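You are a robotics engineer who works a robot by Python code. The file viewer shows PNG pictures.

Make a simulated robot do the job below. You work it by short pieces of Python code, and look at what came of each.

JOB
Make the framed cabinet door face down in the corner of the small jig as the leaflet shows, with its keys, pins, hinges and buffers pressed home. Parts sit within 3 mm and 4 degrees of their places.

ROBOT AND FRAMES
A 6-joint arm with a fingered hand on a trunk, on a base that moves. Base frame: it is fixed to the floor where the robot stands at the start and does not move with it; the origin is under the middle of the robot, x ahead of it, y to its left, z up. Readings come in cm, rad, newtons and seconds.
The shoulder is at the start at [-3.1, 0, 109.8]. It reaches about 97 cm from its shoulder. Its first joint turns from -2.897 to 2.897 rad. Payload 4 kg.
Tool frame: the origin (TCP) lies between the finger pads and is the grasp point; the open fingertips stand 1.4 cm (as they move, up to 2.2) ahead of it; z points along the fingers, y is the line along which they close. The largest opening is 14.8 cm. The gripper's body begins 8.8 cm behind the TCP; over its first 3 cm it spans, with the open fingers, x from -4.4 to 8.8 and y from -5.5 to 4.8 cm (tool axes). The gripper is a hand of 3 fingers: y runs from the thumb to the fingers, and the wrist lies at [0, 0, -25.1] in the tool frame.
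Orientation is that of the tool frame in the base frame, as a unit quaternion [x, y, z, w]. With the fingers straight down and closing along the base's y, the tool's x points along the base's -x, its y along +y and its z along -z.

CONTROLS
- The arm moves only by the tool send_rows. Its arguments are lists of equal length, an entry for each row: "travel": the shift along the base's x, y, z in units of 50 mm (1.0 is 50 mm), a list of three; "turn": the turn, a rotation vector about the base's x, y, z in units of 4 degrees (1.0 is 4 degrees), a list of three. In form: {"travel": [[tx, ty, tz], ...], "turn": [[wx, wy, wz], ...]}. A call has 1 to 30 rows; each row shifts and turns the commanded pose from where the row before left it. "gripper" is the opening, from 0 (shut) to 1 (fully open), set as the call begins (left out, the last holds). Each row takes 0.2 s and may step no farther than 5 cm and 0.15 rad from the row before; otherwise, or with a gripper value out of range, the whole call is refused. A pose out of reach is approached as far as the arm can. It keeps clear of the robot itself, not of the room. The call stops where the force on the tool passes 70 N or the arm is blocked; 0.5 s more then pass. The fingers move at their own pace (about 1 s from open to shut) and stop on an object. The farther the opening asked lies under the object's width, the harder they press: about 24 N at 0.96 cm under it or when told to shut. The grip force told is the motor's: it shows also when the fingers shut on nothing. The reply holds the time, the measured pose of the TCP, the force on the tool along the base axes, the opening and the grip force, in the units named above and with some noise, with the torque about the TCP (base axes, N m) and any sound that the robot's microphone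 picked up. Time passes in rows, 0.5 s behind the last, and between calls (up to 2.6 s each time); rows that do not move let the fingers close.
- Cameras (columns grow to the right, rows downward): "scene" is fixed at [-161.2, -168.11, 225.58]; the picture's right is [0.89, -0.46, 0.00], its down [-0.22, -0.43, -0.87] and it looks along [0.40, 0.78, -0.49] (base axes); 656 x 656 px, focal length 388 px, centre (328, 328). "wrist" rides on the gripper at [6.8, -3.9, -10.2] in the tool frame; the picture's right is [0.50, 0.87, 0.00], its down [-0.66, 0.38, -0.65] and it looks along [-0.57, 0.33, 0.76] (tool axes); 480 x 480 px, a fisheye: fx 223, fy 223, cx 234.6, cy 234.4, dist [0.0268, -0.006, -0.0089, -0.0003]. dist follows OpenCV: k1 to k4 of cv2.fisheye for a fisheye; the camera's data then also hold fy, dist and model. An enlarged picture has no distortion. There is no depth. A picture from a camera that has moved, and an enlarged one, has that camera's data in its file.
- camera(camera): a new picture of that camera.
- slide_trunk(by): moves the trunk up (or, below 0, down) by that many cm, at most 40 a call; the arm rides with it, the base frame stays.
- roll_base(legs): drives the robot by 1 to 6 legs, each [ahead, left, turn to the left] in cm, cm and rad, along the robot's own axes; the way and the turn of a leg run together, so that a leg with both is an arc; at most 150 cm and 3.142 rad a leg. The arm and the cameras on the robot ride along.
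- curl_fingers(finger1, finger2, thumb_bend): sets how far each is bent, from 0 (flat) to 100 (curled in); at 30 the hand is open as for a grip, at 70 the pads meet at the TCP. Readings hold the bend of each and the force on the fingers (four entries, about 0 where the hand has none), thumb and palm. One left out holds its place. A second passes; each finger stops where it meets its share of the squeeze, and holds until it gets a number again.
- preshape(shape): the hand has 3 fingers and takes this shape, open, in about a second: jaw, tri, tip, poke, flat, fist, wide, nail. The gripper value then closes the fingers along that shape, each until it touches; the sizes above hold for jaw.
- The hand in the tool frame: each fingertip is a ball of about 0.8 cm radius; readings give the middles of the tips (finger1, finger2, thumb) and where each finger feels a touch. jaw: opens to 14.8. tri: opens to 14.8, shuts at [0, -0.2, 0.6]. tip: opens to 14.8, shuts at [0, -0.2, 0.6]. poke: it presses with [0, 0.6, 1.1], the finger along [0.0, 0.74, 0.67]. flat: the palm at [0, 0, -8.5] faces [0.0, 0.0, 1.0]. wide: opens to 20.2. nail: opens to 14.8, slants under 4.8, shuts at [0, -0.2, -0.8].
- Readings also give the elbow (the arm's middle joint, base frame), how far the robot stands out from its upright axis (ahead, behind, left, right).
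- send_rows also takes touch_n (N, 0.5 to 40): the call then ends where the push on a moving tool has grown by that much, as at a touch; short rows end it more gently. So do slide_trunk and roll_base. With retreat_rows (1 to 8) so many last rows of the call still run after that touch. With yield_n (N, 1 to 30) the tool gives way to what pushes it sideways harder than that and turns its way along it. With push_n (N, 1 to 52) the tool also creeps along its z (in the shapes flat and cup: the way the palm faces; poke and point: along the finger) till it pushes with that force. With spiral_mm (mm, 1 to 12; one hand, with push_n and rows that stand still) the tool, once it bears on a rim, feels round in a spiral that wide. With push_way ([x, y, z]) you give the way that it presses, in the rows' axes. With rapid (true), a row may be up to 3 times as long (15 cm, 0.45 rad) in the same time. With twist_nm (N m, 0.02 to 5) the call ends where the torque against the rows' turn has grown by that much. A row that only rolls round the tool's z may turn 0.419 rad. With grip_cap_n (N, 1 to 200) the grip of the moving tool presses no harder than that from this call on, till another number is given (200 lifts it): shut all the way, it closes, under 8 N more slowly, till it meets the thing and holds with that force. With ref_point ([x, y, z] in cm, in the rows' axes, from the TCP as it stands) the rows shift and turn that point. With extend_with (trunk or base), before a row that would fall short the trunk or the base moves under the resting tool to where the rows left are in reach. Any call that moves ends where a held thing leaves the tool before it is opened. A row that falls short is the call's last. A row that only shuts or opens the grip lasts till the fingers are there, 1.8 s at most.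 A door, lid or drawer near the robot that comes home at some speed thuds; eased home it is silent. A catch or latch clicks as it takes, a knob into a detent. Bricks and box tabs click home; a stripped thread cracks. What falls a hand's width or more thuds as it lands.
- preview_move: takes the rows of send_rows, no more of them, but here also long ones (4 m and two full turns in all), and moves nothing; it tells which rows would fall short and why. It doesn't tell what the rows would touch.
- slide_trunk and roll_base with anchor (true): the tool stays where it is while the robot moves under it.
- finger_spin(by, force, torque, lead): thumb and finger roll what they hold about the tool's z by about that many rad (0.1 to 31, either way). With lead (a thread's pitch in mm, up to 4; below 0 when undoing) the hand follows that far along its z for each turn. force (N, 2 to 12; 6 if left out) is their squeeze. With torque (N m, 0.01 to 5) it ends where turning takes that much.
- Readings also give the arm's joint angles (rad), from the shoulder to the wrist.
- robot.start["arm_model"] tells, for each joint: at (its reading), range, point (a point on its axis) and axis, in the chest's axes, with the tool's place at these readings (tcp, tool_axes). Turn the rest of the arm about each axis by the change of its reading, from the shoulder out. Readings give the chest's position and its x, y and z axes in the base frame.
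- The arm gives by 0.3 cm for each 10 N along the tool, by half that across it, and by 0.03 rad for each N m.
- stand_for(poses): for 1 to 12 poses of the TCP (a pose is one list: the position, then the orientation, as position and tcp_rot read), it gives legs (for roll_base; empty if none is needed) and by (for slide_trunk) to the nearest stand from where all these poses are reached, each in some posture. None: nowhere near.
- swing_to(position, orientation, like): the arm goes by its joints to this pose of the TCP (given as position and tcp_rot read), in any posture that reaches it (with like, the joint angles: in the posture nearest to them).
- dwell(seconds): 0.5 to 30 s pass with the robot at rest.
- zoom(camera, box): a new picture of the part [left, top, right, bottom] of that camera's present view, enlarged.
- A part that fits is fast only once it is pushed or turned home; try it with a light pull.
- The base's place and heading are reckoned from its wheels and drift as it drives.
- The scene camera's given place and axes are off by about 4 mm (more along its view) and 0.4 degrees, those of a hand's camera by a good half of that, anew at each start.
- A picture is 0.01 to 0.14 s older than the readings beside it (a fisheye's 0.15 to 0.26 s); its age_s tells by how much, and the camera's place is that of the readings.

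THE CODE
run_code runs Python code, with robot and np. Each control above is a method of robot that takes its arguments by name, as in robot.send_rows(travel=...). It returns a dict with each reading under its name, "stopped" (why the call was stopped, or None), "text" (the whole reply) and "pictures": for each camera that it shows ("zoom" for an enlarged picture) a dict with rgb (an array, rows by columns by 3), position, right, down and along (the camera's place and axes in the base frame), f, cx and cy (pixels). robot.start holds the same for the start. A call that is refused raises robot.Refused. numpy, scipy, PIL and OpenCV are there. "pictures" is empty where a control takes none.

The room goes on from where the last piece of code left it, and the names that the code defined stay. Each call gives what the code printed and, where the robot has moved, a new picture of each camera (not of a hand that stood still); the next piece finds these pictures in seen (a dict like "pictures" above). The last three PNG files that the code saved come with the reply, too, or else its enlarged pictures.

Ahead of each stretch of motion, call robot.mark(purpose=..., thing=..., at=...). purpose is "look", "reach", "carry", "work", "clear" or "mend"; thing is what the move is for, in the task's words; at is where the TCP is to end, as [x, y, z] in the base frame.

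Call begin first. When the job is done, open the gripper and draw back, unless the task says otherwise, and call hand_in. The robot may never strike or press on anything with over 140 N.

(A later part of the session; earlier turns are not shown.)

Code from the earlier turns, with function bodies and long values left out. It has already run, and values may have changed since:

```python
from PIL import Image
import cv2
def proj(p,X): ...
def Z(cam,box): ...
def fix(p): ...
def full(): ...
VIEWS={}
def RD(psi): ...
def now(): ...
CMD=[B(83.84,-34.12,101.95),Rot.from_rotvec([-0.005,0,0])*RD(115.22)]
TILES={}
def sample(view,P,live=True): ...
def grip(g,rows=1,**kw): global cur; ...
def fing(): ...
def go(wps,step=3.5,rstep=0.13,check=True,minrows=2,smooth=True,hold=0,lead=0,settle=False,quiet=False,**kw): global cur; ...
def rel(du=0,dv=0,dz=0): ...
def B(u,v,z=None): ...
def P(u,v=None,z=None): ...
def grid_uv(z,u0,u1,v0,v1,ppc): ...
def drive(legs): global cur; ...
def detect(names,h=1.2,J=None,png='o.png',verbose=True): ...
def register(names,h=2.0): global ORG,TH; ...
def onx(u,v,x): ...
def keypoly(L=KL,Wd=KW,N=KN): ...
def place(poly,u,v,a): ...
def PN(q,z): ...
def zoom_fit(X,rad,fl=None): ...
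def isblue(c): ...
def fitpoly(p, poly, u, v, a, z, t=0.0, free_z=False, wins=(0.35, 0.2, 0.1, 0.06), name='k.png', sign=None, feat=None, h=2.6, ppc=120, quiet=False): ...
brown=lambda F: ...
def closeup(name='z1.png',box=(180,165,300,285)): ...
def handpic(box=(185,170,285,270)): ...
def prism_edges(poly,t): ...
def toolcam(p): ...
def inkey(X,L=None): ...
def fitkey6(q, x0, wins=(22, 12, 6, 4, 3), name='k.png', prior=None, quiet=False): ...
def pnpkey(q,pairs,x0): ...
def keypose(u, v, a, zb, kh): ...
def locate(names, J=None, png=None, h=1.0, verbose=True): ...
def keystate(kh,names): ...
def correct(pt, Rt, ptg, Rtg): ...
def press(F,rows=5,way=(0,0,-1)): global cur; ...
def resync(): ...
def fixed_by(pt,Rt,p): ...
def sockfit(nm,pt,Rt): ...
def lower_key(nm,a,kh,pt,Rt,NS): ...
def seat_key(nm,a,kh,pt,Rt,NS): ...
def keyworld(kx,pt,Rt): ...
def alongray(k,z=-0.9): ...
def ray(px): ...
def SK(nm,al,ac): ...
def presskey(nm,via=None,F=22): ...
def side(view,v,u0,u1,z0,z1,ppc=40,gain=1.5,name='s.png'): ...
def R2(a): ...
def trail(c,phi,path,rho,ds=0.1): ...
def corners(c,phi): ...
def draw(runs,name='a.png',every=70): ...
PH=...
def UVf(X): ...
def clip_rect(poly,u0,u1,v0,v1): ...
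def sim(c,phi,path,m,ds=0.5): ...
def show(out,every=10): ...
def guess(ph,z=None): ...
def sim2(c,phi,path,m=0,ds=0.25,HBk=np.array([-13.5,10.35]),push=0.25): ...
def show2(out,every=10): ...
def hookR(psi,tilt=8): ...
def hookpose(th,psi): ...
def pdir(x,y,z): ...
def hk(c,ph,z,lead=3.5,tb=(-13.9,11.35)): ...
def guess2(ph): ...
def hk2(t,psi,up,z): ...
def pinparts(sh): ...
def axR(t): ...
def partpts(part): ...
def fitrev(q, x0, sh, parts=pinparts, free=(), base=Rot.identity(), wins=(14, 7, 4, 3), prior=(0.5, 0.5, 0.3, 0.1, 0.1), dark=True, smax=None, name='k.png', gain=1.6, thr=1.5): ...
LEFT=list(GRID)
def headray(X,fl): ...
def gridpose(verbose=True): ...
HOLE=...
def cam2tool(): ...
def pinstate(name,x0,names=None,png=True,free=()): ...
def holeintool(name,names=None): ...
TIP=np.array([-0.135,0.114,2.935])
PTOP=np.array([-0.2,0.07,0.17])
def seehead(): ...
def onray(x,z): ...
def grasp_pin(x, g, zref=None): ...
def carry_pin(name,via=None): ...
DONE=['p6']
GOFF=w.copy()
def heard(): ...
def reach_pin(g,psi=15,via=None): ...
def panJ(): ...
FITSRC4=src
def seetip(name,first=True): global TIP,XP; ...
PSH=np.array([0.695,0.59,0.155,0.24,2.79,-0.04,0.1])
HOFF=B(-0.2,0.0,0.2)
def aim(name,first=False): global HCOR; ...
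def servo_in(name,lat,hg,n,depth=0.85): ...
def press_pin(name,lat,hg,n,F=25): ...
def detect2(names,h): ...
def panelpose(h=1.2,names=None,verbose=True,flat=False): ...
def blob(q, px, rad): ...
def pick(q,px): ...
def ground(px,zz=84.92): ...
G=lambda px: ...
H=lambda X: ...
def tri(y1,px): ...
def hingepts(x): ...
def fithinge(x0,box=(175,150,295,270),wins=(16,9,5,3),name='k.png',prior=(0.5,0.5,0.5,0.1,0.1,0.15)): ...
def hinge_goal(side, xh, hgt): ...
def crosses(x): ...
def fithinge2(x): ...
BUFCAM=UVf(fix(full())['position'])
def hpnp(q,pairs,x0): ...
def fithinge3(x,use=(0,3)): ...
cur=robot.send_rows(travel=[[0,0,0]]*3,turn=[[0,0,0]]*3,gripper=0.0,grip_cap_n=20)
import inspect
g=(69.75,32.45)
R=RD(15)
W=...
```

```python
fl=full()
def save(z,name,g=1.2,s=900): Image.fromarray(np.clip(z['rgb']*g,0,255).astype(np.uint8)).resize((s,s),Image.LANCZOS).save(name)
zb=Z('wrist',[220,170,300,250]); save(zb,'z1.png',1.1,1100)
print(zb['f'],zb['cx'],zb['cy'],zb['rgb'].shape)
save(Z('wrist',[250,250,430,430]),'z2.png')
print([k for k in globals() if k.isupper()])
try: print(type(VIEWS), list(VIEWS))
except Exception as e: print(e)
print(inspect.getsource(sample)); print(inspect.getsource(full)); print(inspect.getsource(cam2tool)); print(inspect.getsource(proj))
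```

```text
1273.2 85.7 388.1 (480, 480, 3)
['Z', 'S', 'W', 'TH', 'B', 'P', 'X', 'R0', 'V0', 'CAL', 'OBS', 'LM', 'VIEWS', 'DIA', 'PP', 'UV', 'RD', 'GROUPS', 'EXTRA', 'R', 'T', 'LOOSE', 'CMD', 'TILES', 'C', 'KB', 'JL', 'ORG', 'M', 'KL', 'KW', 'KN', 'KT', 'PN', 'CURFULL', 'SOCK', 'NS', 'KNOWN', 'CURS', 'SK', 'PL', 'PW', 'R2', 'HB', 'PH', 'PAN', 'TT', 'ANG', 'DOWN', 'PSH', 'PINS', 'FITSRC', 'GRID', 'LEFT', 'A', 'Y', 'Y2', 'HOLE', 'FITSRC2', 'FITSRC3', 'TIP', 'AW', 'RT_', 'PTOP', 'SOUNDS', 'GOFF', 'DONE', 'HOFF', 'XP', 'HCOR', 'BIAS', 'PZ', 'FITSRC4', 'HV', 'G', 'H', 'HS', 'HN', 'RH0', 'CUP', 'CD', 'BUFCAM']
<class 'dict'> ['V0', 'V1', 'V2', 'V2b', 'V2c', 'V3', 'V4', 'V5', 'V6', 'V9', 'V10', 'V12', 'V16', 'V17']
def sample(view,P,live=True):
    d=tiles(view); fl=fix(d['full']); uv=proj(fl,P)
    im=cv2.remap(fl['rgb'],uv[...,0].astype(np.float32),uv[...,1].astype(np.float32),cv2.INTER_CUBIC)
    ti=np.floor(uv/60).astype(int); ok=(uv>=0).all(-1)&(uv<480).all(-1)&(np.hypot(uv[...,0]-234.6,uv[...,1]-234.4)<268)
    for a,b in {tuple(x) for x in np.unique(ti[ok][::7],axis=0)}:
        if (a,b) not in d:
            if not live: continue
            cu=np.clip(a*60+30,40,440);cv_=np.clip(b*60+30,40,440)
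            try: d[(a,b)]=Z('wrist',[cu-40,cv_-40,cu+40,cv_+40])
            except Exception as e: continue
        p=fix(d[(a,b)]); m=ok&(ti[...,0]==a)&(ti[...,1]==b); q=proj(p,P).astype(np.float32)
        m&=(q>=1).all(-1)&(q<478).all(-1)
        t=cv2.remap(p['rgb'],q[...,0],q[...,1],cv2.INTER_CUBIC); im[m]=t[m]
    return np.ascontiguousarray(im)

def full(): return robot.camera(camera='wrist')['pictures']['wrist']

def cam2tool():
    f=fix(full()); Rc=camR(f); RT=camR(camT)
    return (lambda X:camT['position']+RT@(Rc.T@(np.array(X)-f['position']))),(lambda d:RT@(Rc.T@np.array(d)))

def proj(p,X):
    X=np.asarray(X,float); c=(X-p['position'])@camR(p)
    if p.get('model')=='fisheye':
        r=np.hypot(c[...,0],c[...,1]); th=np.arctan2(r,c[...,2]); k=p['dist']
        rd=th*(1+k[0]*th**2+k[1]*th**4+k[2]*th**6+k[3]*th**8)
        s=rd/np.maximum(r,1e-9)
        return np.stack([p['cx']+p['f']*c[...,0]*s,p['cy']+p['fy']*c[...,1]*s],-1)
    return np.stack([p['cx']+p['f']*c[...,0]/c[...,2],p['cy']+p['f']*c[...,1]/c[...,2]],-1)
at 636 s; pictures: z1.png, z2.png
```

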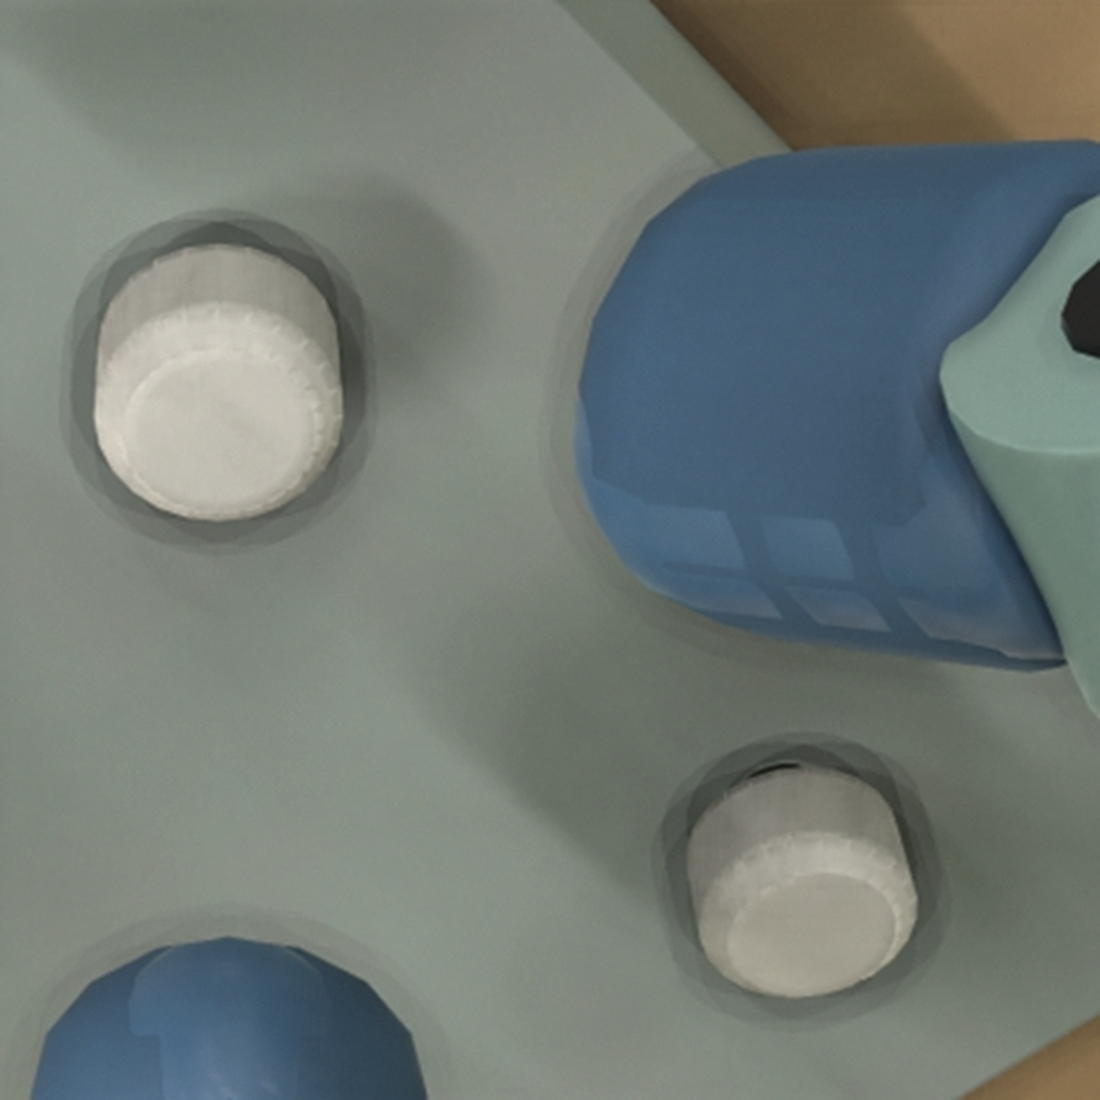

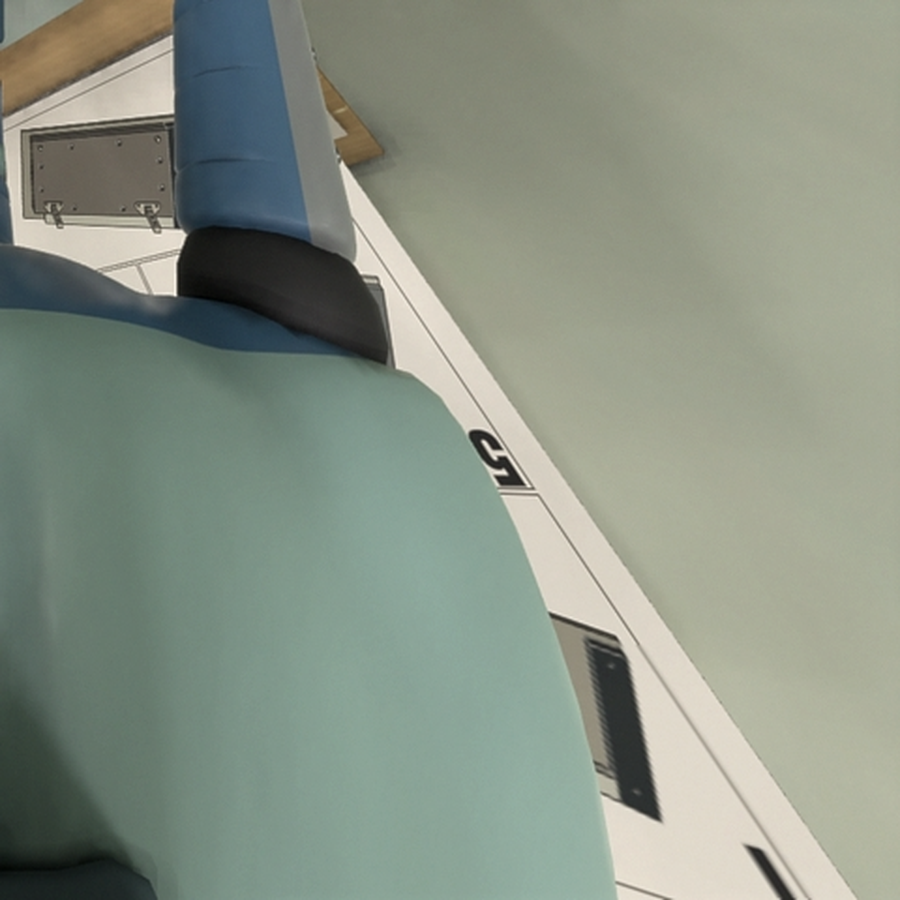

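```python
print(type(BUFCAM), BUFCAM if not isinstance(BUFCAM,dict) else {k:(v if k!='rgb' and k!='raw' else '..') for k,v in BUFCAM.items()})
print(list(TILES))
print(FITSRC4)
for k,d in TILES.items():
    f=fix(d['full']); X=P(69.8,32.45,84.9); uv=proj(f,X); ti=tuple(np.floor(uv/60).astype(int))
    print(k,UVf(f['position']).round(1),uv.round(0),round(np.linalg.norm(X-f['position']),1),ti in d)
```

```text
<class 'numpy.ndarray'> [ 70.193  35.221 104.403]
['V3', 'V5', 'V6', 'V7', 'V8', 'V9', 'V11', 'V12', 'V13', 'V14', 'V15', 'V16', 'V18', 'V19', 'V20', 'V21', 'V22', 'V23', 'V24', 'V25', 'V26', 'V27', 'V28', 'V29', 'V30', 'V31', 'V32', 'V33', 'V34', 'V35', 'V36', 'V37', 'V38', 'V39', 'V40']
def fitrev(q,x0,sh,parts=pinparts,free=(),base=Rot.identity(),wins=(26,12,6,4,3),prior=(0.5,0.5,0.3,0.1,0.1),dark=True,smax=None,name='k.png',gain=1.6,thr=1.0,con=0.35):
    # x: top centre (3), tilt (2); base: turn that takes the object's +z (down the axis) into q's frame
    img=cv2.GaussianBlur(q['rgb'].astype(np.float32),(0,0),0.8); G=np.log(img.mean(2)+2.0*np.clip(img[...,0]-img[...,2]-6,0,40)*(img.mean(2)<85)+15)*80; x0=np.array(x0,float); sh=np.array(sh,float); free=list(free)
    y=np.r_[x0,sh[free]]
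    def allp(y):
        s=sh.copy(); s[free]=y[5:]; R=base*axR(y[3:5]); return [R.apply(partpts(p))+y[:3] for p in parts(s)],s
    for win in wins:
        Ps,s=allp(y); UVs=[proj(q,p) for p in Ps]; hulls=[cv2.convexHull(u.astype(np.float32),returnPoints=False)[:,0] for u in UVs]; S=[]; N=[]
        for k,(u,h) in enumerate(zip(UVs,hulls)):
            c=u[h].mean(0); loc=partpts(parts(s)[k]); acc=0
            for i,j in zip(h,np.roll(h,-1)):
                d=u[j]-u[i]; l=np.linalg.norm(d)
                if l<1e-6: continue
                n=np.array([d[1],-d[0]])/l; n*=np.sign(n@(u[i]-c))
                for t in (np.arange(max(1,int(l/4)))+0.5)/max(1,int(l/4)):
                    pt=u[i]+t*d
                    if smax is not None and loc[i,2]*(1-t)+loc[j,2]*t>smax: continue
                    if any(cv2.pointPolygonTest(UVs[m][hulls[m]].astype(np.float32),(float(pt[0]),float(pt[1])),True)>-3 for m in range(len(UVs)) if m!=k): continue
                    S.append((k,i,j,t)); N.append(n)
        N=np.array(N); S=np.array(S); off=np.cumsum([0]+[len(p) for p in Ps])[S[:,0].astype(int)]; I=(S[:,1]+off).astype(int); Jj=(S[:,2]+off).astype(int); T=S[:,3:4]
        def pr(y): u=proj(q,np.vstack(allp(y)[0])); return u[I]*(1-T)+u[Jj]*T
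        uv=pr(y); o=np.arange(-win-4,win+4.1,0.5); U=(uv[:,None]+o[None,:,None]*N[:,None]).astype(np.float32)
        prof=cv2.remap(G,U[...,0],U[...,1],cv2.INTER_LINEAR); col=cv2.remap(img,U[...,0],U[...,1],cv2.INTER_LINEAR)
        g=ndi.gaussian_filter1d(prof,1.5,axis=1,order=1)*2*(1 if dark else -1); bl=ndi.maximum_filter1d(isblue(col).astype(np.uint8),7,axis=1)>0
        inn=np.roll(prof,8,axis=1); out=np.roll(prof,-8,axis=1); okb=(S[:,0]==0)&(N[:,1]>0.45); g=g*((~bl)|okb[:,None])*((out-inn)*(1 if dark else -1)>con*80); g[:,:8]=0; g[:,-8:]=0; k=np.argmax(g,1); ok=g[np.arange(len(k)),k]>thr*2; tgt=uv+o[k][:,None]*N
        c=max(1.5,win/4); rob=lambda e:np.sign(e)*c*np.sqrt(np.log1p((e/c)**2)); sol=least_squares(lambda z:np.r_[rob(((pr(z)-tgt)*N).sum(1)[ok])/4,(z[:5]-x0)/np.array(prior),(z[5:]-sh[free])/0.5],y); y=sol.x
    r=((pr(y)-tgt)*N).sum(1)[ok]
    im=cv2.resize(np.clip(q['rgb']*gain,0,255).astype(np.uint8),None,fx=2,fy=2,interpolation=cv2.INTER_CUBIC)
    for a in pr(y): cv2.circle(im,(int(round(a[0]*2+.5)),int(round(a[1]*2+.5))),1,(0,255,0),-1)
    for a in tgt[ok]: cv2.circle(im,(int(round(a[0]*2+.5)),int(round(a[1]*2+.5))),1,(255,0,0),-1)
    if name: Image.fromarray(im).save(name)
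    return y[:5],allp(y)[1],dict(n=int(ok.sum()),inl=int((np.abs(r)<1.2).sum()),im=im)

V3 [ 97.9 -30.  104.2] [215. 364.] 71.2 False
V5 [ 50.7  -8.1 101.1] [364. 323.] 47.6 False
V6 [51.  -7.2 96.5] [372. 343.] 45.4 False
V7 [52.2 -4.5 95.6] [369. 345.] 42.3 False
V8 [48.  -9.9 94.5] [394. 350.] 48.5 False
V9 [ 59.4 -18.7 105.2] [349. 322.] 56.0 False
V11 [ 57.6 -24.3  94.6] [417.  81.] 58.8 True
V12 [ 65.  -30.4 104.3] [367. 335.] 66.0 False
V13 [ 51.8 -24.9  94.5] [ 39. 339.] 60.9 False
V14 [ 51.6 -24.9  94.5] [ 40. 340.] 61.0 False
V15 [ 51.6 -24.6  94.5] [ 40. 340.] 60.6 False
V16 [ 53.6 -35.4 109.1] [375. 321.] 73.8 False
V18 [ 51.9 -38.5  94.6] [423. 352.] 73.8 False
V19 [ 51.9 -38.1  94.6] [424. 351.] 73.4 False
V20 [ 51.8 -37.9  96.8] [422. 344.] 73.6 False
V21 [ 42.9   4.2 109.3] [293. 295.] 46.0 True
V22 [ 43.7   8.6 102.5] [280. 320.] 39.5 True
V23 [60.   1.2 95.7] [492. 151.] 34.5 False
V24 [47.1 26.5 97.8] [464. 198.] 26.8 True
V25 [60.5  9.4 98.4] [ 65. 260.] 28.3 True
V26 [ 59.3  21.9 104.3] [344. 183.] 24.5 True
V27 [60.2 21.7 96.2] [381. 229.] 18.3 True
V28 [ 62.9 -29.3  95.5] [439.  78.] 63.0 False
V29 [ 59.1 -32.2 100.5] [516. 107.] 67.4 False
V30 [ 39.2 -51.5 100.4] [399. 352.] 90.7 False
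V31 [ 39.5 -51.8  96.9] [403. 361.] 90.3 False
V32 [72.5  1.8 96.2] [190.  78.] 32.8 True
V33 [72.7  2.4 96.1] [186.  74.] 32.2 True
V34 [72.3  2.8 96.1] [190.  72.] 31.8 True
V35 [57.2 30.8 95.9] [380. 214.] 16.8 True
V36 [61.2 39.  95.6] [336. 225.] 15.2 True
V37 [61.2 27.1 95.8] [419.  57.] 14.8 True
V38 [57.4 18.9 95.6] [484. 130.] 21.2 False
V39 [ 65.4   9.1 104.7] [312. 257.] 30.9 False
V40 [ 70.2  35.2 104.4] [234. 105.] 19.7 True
at 636 s; pictures: none, as the robot has not moved
```

```python
def sideview(p,X,half=1.6,n=360):
    c=p['position']; a=(X-c)/np.linalg.norm(X-c); r=np.cross(a,[0,0,1.]); r/=np.linalg.norm(r); d=np.cross(a,r)
    s=(np.arange(n)-n/2+.5)/n*2*half
    return X+s[None,:,None]*r+s[:,None,None]*d, np.degrees(np.arccos(-a[2]))
X0=P(69.8,32.45,84.5); ims=[]
for k in ('V24','V25','V27','V35','V36','V37','V40','V26'):
    f=fix(TILES[k]['full']); G_,ang=sideview(f,X0); im=sample(k,G_,live=False); im=np.clip(im*1.2,0,255).astype(np.uint8)
    cv2.putText(im,'%s %.0f'%(k,ang),(5,15),0,0.5,(255,255,0),1); ims.append(im)
Image.fromarray(np.vstack([np.hstack(ims[:4]),np.hstack(ims[4:])])).save('m.png')
```

```text
at 636 s; pictures: m.png
```

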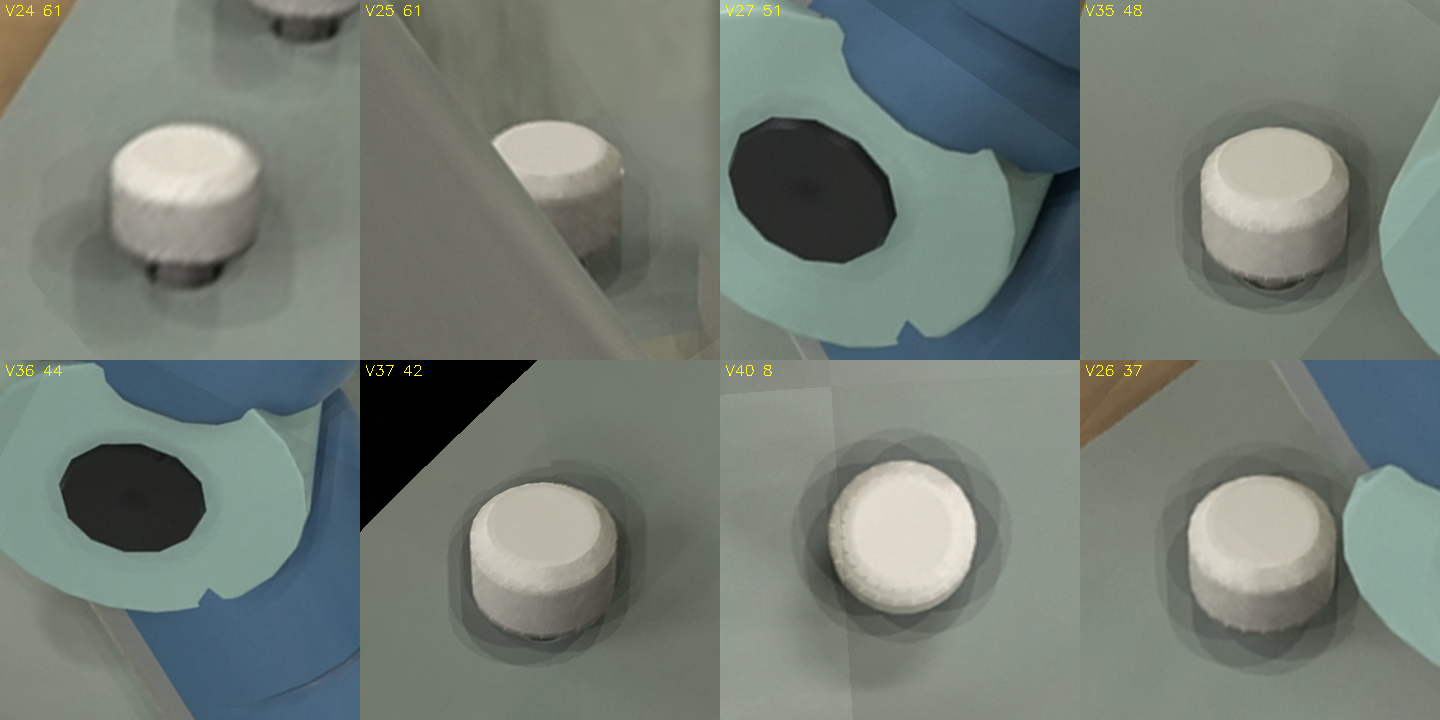

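```python
BSH=np.array([0.655,0.8,0.15,0.25,1.8,0.05,0.1])
headparts=lambda s:[pinparts(s)[0]]
def seebuf(z0,box=(195,160,275,240),free=(),x0=None,prior=(0.5,0.5,0.15,0.02,0.02),wins=(40,26,12,6,4,3)):
    q,z=handpic(box); x,s,inf=fitrev(q,[-0.1,0.05,z0,0,0] if x0 is None else x0,BSH,parts=headparts,dark=False,con=0.15,prior=prior,wins=wins,gain=1.1,free=free)
    print('head',x.round(3),s.round(3),inf['n'],inf['inl']); return x
zz=UVf(now()[0])[2]-84.85; print(zz)
x=seebuf(zz,prior=(0.5,0.5,0.4,0.02,0.02))
x2=seebuf(zz,x0=x,prior=(0.5,0.5,0.4,0.02,0.02),free=(1,2),wins=(6,4,3))
p,Rn=now(); print(UVf(p+Rn.apply(x[:3])), UVf(p+Rn.apply(onray(x,zz))))
# triangulate with stored views (top-face centres read above)
def ray(k,px):
    f=fix(TILES[k]['full']); G_,ang=sideview(f,X0); Xp=G_[int(px[1]),int(px[0])]; d=Xp-f['position']; return f['position'],d/np.linalg.norm(d)
rs=[ray('V24',(186,149)),ray('V35',(195,163)),ray('V37',(183,165)),ray('V40',(184,172)),ray('V26',(183,161))]
A_=sum(np.eye(3)-np.outer(d,d) for c,d in rs); b_=sum((np.eye(3)-np.outer(d,d))@c for c,d in rs); Xt=np.linalg.solve(A_,b_); print(UVf(Xt),[round(np.linalg.norm(np.cross(Xt-c,d)),2) for c,d in rs])
```

```text
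2.8200000000000074
head [-0.277  0.048  2.889 -0.001  0.   ] [0.655 0.8   0.15  0.25  1.8   0.05  0.1  ] 60 60
head [-0.273  0.045  2.884 -0.001  0.   ] [0.655 0.794 0.149 0.25  1.8   0.05  0.1  ] 60 60
[69.992 32.141 84.783] [69.961 32.172 84.852]
[69.762 32.38  84.8  ] [np.float64(0.03), np.float64(0.09), np.float64(0.02), np.float64(0.05), np.float64(0.04)]
at 636 s; pictures: k.png
```

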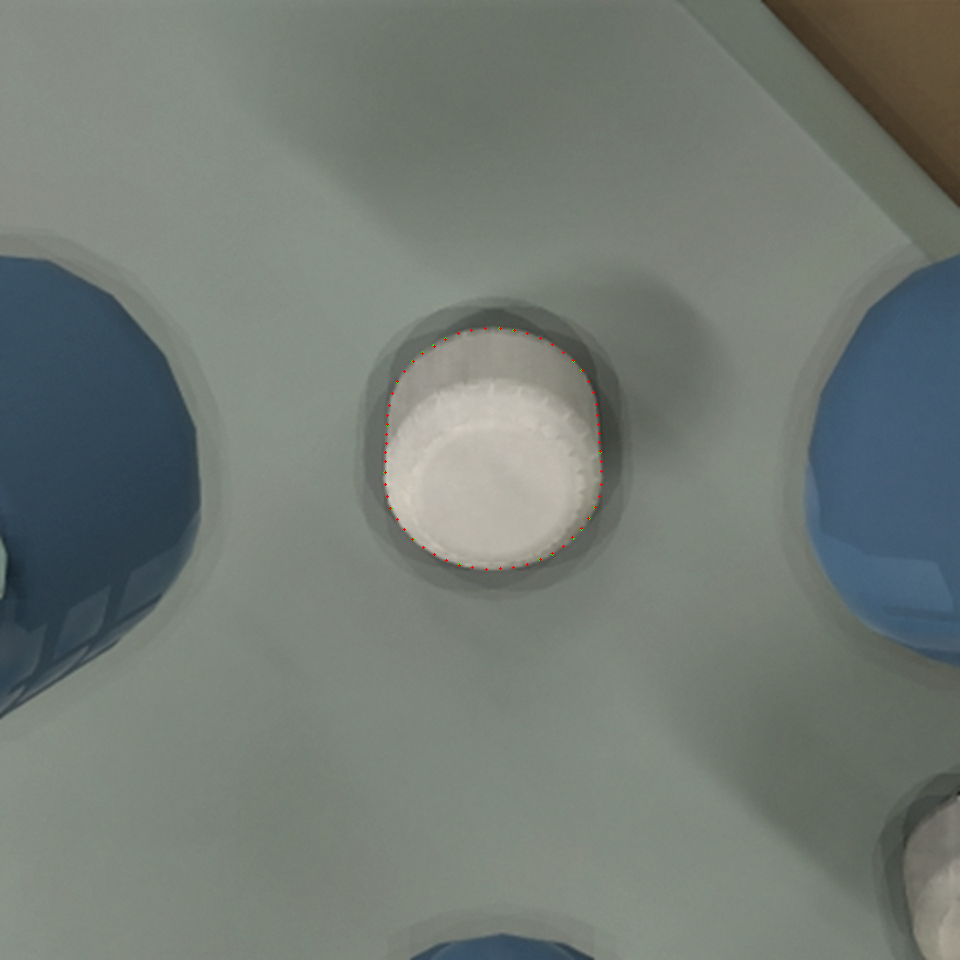

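```python
d=onray(x2,2.86)-np.array([-0.06,0.01,0.27]); w=CMD[1].apply(d); print(w)
go([(CMD[0]+[w[0],w[1],-1.2],CMD[1]),(CMD[0]+w,CMD[1])],step=0.5,gripper=0.17,touch_n=2.5,settle=True); fing()
x=seebuf(0.3,box=(195,175,275,255),prior=(0.5,0.5,0.3,0.02,0.02))
```

```text
[ 0.11  -0.169 -2.59 ]
t 638.3 uvz [69.98  32.186 85.08 ] psi 14.95 tz [ 0.006 -0.005 -1.   ] F [0.289 0.141 1.68 ] T [0.002 0.01  0.   ] w 2.57 g 0.0 stop: None []
 ff [1.0, 0.4, 0.0, 0.0, 0.1, 0.1] tips [[1.72, 1.14, 0.59], [-1.78, 0.99, 0.59], [-0.04, -2.06, 0.59]] bend [63.0, 63.0, 63.0] touch [[1.92, 0.59, 1.5], [-1.83, 0.8, 1.48], None]
head [-0.029 -0.029  0.287 -0.002  0.   ] [0.655 0.8   0.15  0.25  1.8   0.05  0.1  ] 74 70
at 638 s; pictures: scene, wrist, k.png
```

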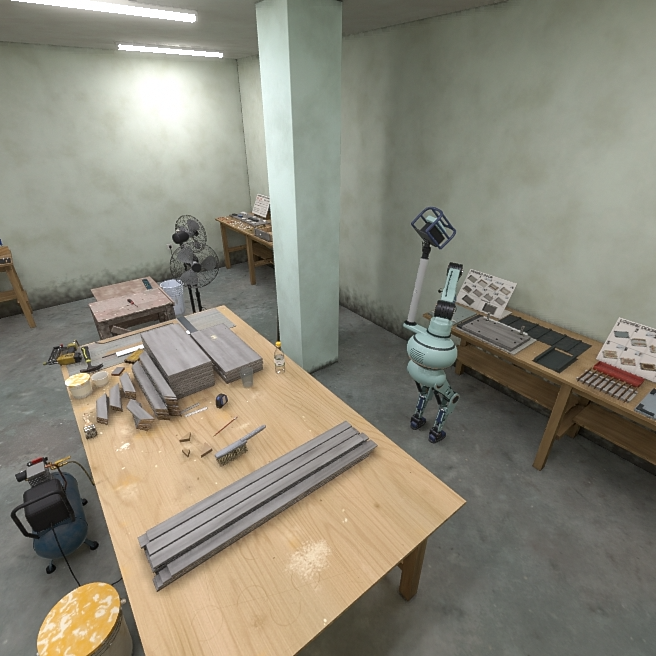

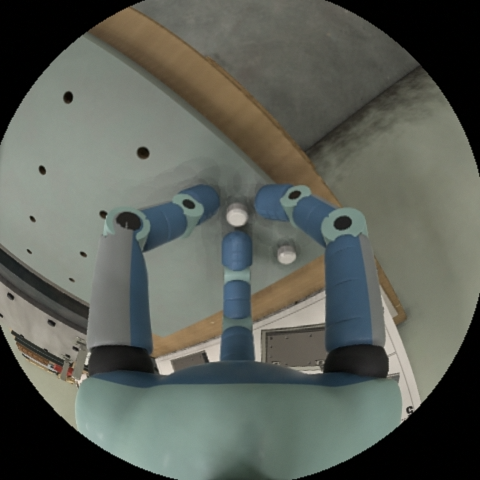

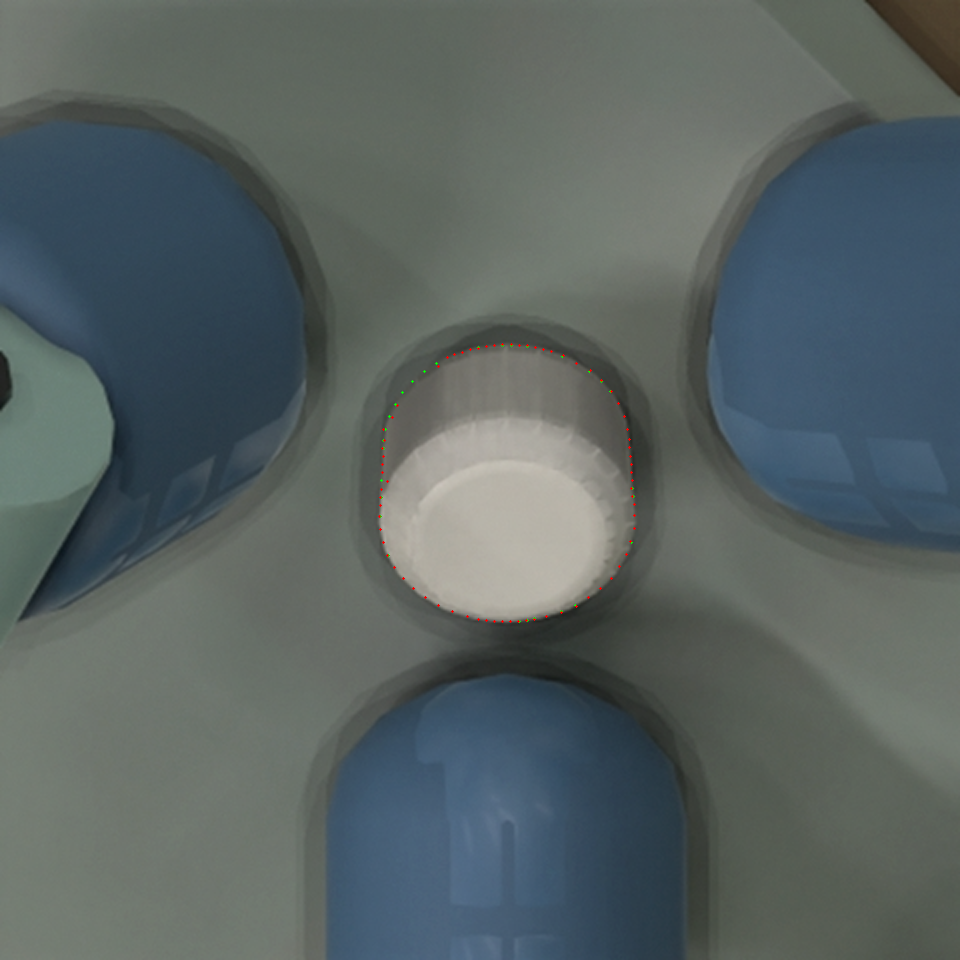

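```python
go([rel(0,0,0.05)],step=0.05,minrows=1,gripper=0.0,grip_cap_n=7,hold=5); fing()
closeup('z1.png',(195,175,275,255))
if min(cur['finger forces'][0],cur['finger forces'][1],cur['finger forces'][4])>0.8 and cur['grip_width']>0.8:
    robot.mark(purpose='carry',thing='buffer',at=list(map(float,P(48.56,-34.90,87.4))))
    go([rel(0,0,1.6)],step=0.6); fing()
    closeup('z2.png',(195,165,275,245))
```

```text
t 640.0 uvz [69.98  32.186 85.07 ] psi 14.95 tz [ 0.006 -0.005 -1.   ] F [0.421 0.026 0.57 ] T [ 0.028 -0.015 -0.01 ] w 1.08 g 5.1 stop: None []
 ff [4.5, 4.9, 0.0, 0.0, 4.0, 0.0] tips [[1.1, 0.63, 0.59], [-1.0, 0.62, 0.42], [0.01, -1.31, 0.51]] bend [67.0, 68.0, 67.0] touch [[0.53, 0.44, 0.62], [-0.49, 0.26, 0.53], [-0.02, -0.73, 0.5]]
t 641.5 uvz [69.854 32.392 86.82 ] psi 14.95 tz [ 0.006 -0.005 -1.   ] F [ 0.457 -0.285  0.5  ] T [ 0.02  -0.004  0.   ] w 1.07 g 4.7 stop: None []
 ff [4.3, 4.4, 0.1, 0.0, 3.9, 0.1] tips [[1.19, 0.62, 0.62], [-0.97, 0.61, 0.63], [0.01, -1.31, 0.51]] bend [67.0, 68.0, 67.0] touch [[0.57, 0.37, 0.56], [-0.48, 0.31, 0.55], [-0.01, -0.67, 0.54]]
at 641 s; pictures: scene, wrist, z1.png, z2.png
```

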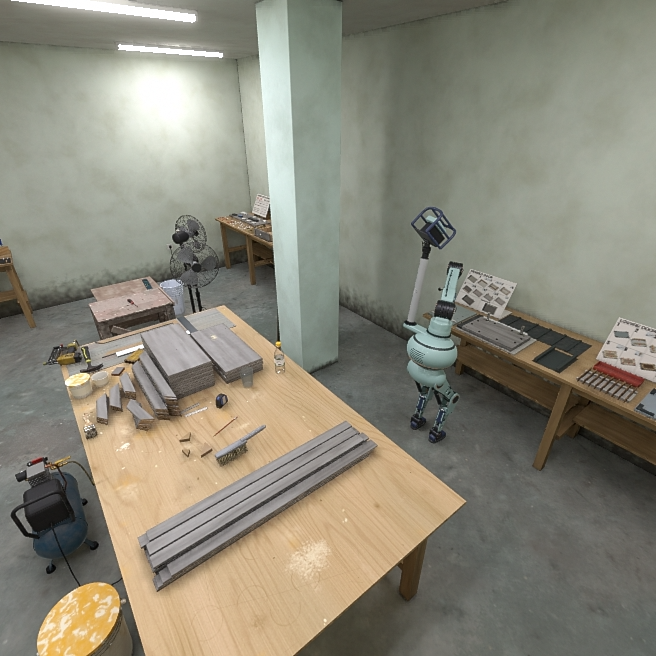

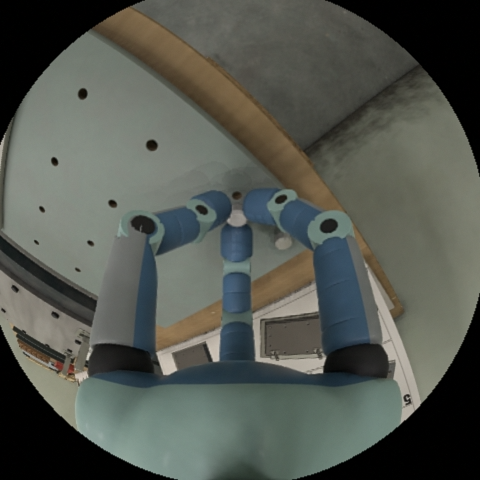

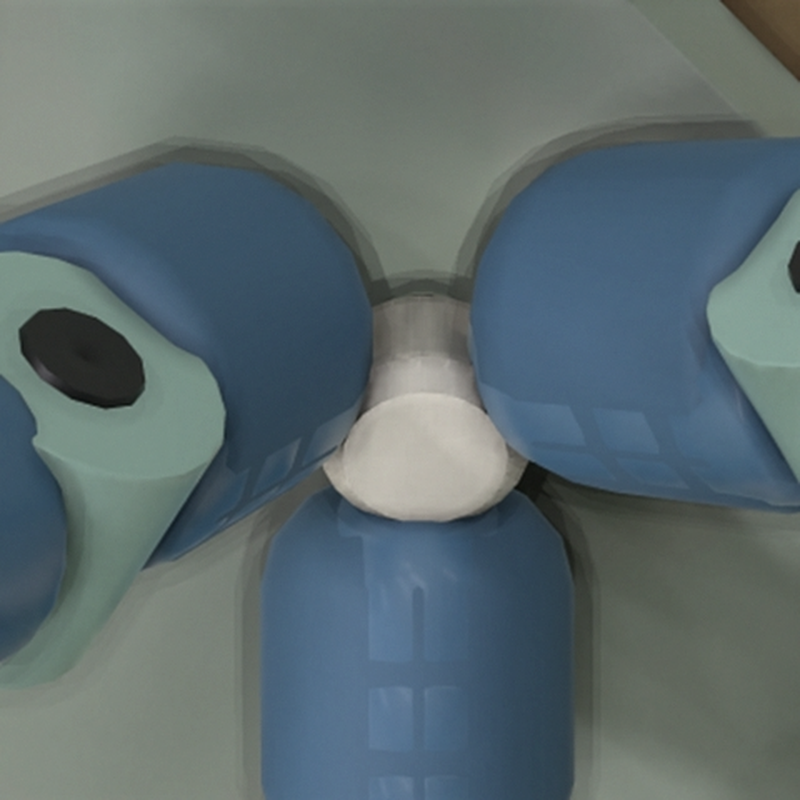

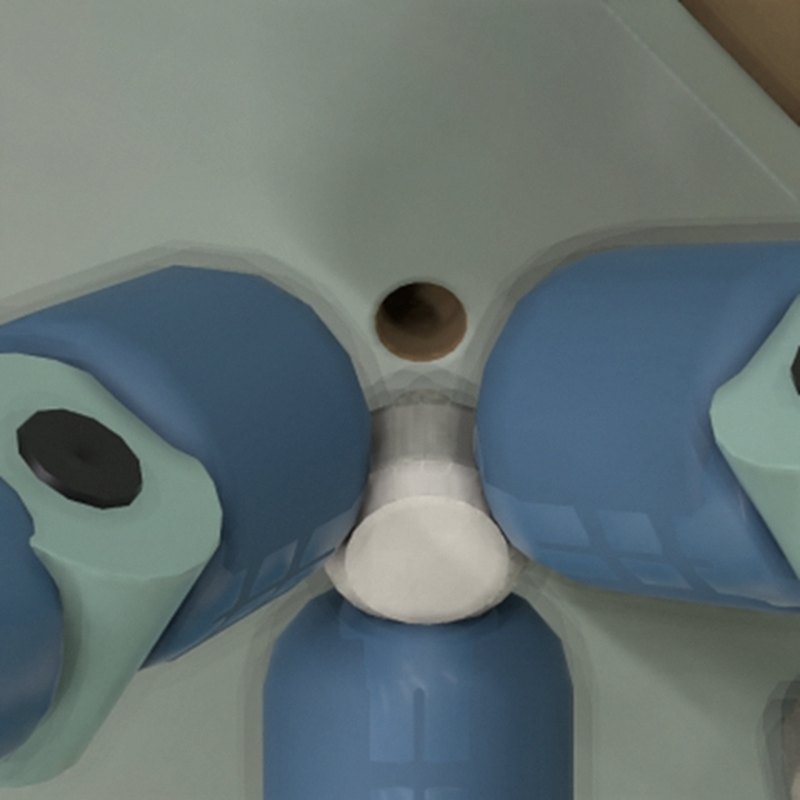

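```python
q,z=handpic((197,170,277,250))
def drawbuf(q,x,sh,name='k.png',crop=(170,130,310,390),k=5,gain=1.5,extra=()):
    im=cv2.resize(np.clip(q['rgb'][crop[1]:crop[3],crop[0]:crop[2]]*gain,0,255).astype(np.uint8),None,fx=k,fy=k,interpolation=cv2.INTER_CUBIC); im2=im.copy()
    R_=axR(x[3:5]); a=np.linspace(0,2*np.pi,40)
    for (r,s) in [(sh[0]-sh[2],0),(sh[0],sh[2]),(sh[0],sh[1]),(sh[3],sh[4])]:
        uv=proj(q,x[:3]+R_.apply(np.c_[r*np.cos(a),r*np.sin(a),0*a+s]))
        for p_ in (uv-crop[:2]+.5)*k-.5: cv2.circle(im2,(int(round(p_[0])),int(round(p_[1]))),1,(0,255,0),-1)
    for X_,r in extra:
        uv=proj(q,X_+np.c_[r*np.cos(a),r*np.sin(a),0*a])
        for p_ in (uv-crop[:2]+.5)*k-.5: cv2.circle(im2,(int(round(p_[0])),int(round(p_[1]))),1,(255,0,0),-1)
    Image.fromarray(np.hstack([im,im2])).save(name)
drawbuf(q,np.array([-0.06,0.03,0.27,0,0]),np.r_[BSH[:4],1.45,BSH[5:]])
```

```text
at 641 s; pictures: k.png
```

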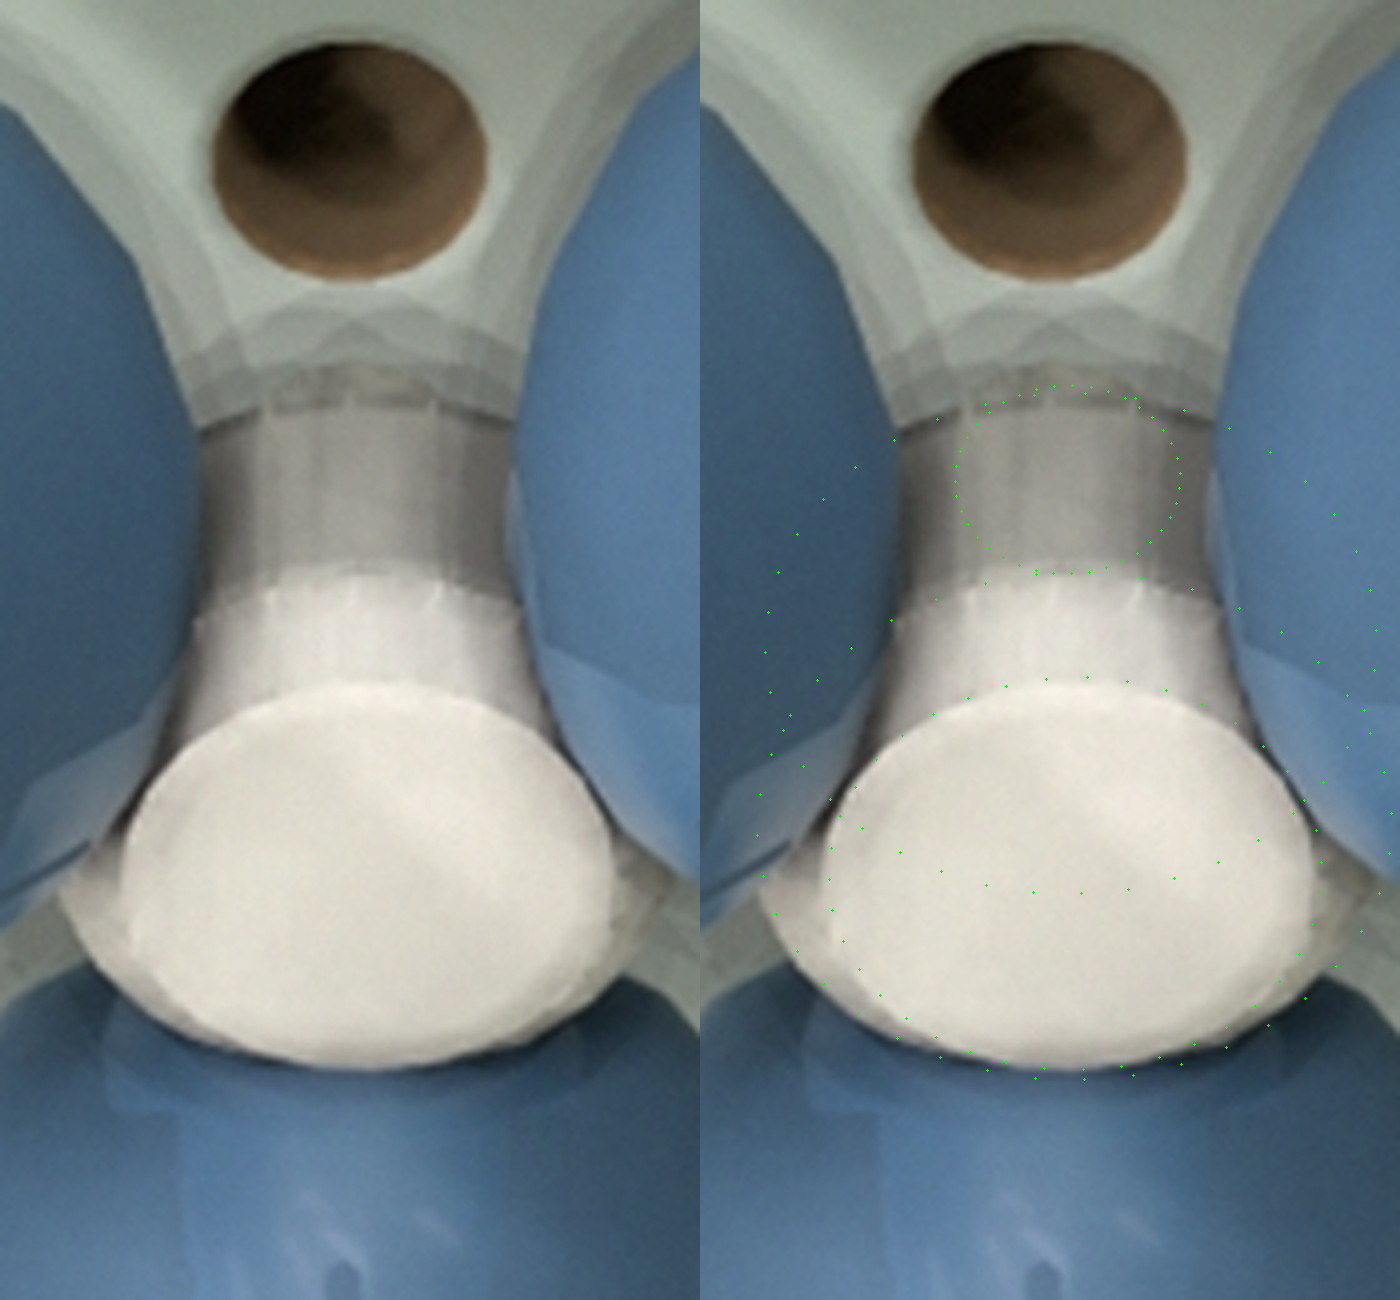

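```python
BSH[4]=1.6; HOLE['b1']=(48.56,-34.90); HOLE['b2']=(48.56,-0.46)
XB=np.array([-0.068,0.015,0.27,0,0]); TIP=np.array([-0.078,0.0,1.87])
u,v=HOLE['b1']; R=RD(15)
robot.mark(purpose='carry',thing='buffer',at=list(map(float,P(u,v,87.1))))
go([(CMD[0]+[0,0,2.4],CMD[1]),(P(65.5,22,92.0),R),(P(56.0,-4,93.5),R),(P(49.8,-29.5,91.8),R),(P(u,v,89.7)+HOFF,R),(P(u,v,88.45)+HOFF,R)],step=3.0,settle=True); fing()
q,z=handpic((197,170,277,250)); drawbuf(q,XB,BSH)
print(PH,DONE)
```

```text
t 647.7 uvz [ 48.571 -34.814  88.79 ] psi 15.04 tz [-0.001 -0.004 -1.   ] F [-0.243  0.064  0.06 ] T [0.002 0.01  0.03 ] w 1.12 g 4.7 stop: None []
 ff [4.6, 4.6, 0.0, 0.1, 3.6, 0.0] tips [[1.08, 0.59, 0.49], [-1.02, 0.61, 0.51], [0.01, -1.31, 0.51]] bend [68.0, 68.0, 67.0] touch [[0.56, 0.44, 0.53], [-0.48, 0.28, 0.49], [-0.05, -0.55, 0.54]]
{'p1': (17.25, 4), 'p2': (17.25, -4), 'p3': (7, -10.05), 'p4': (-7, -10.05), 'p5': (-17.25, -4), 'p6': (-17.25, 4), 'p7': (-7, 10.05), 'p8': (7, 10.05), 'b1': (17.22, -10.42), 'b2': (-17.22, -10.42), 'd1': (-15.75, 9.4), 'd2': (-11.25, 9.4), 'd3': (11.25, 9.4), 'd4': (15.75, 9.4), 'fL': (-15.0, 14.58), 'fR': (12.02, 14.6)} ['p6', 'p1', 'p2', 'p3', 'p4', 'p8', 'p7', 'p5']
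at 648 s; pictures: scene, wrist, k.png
```

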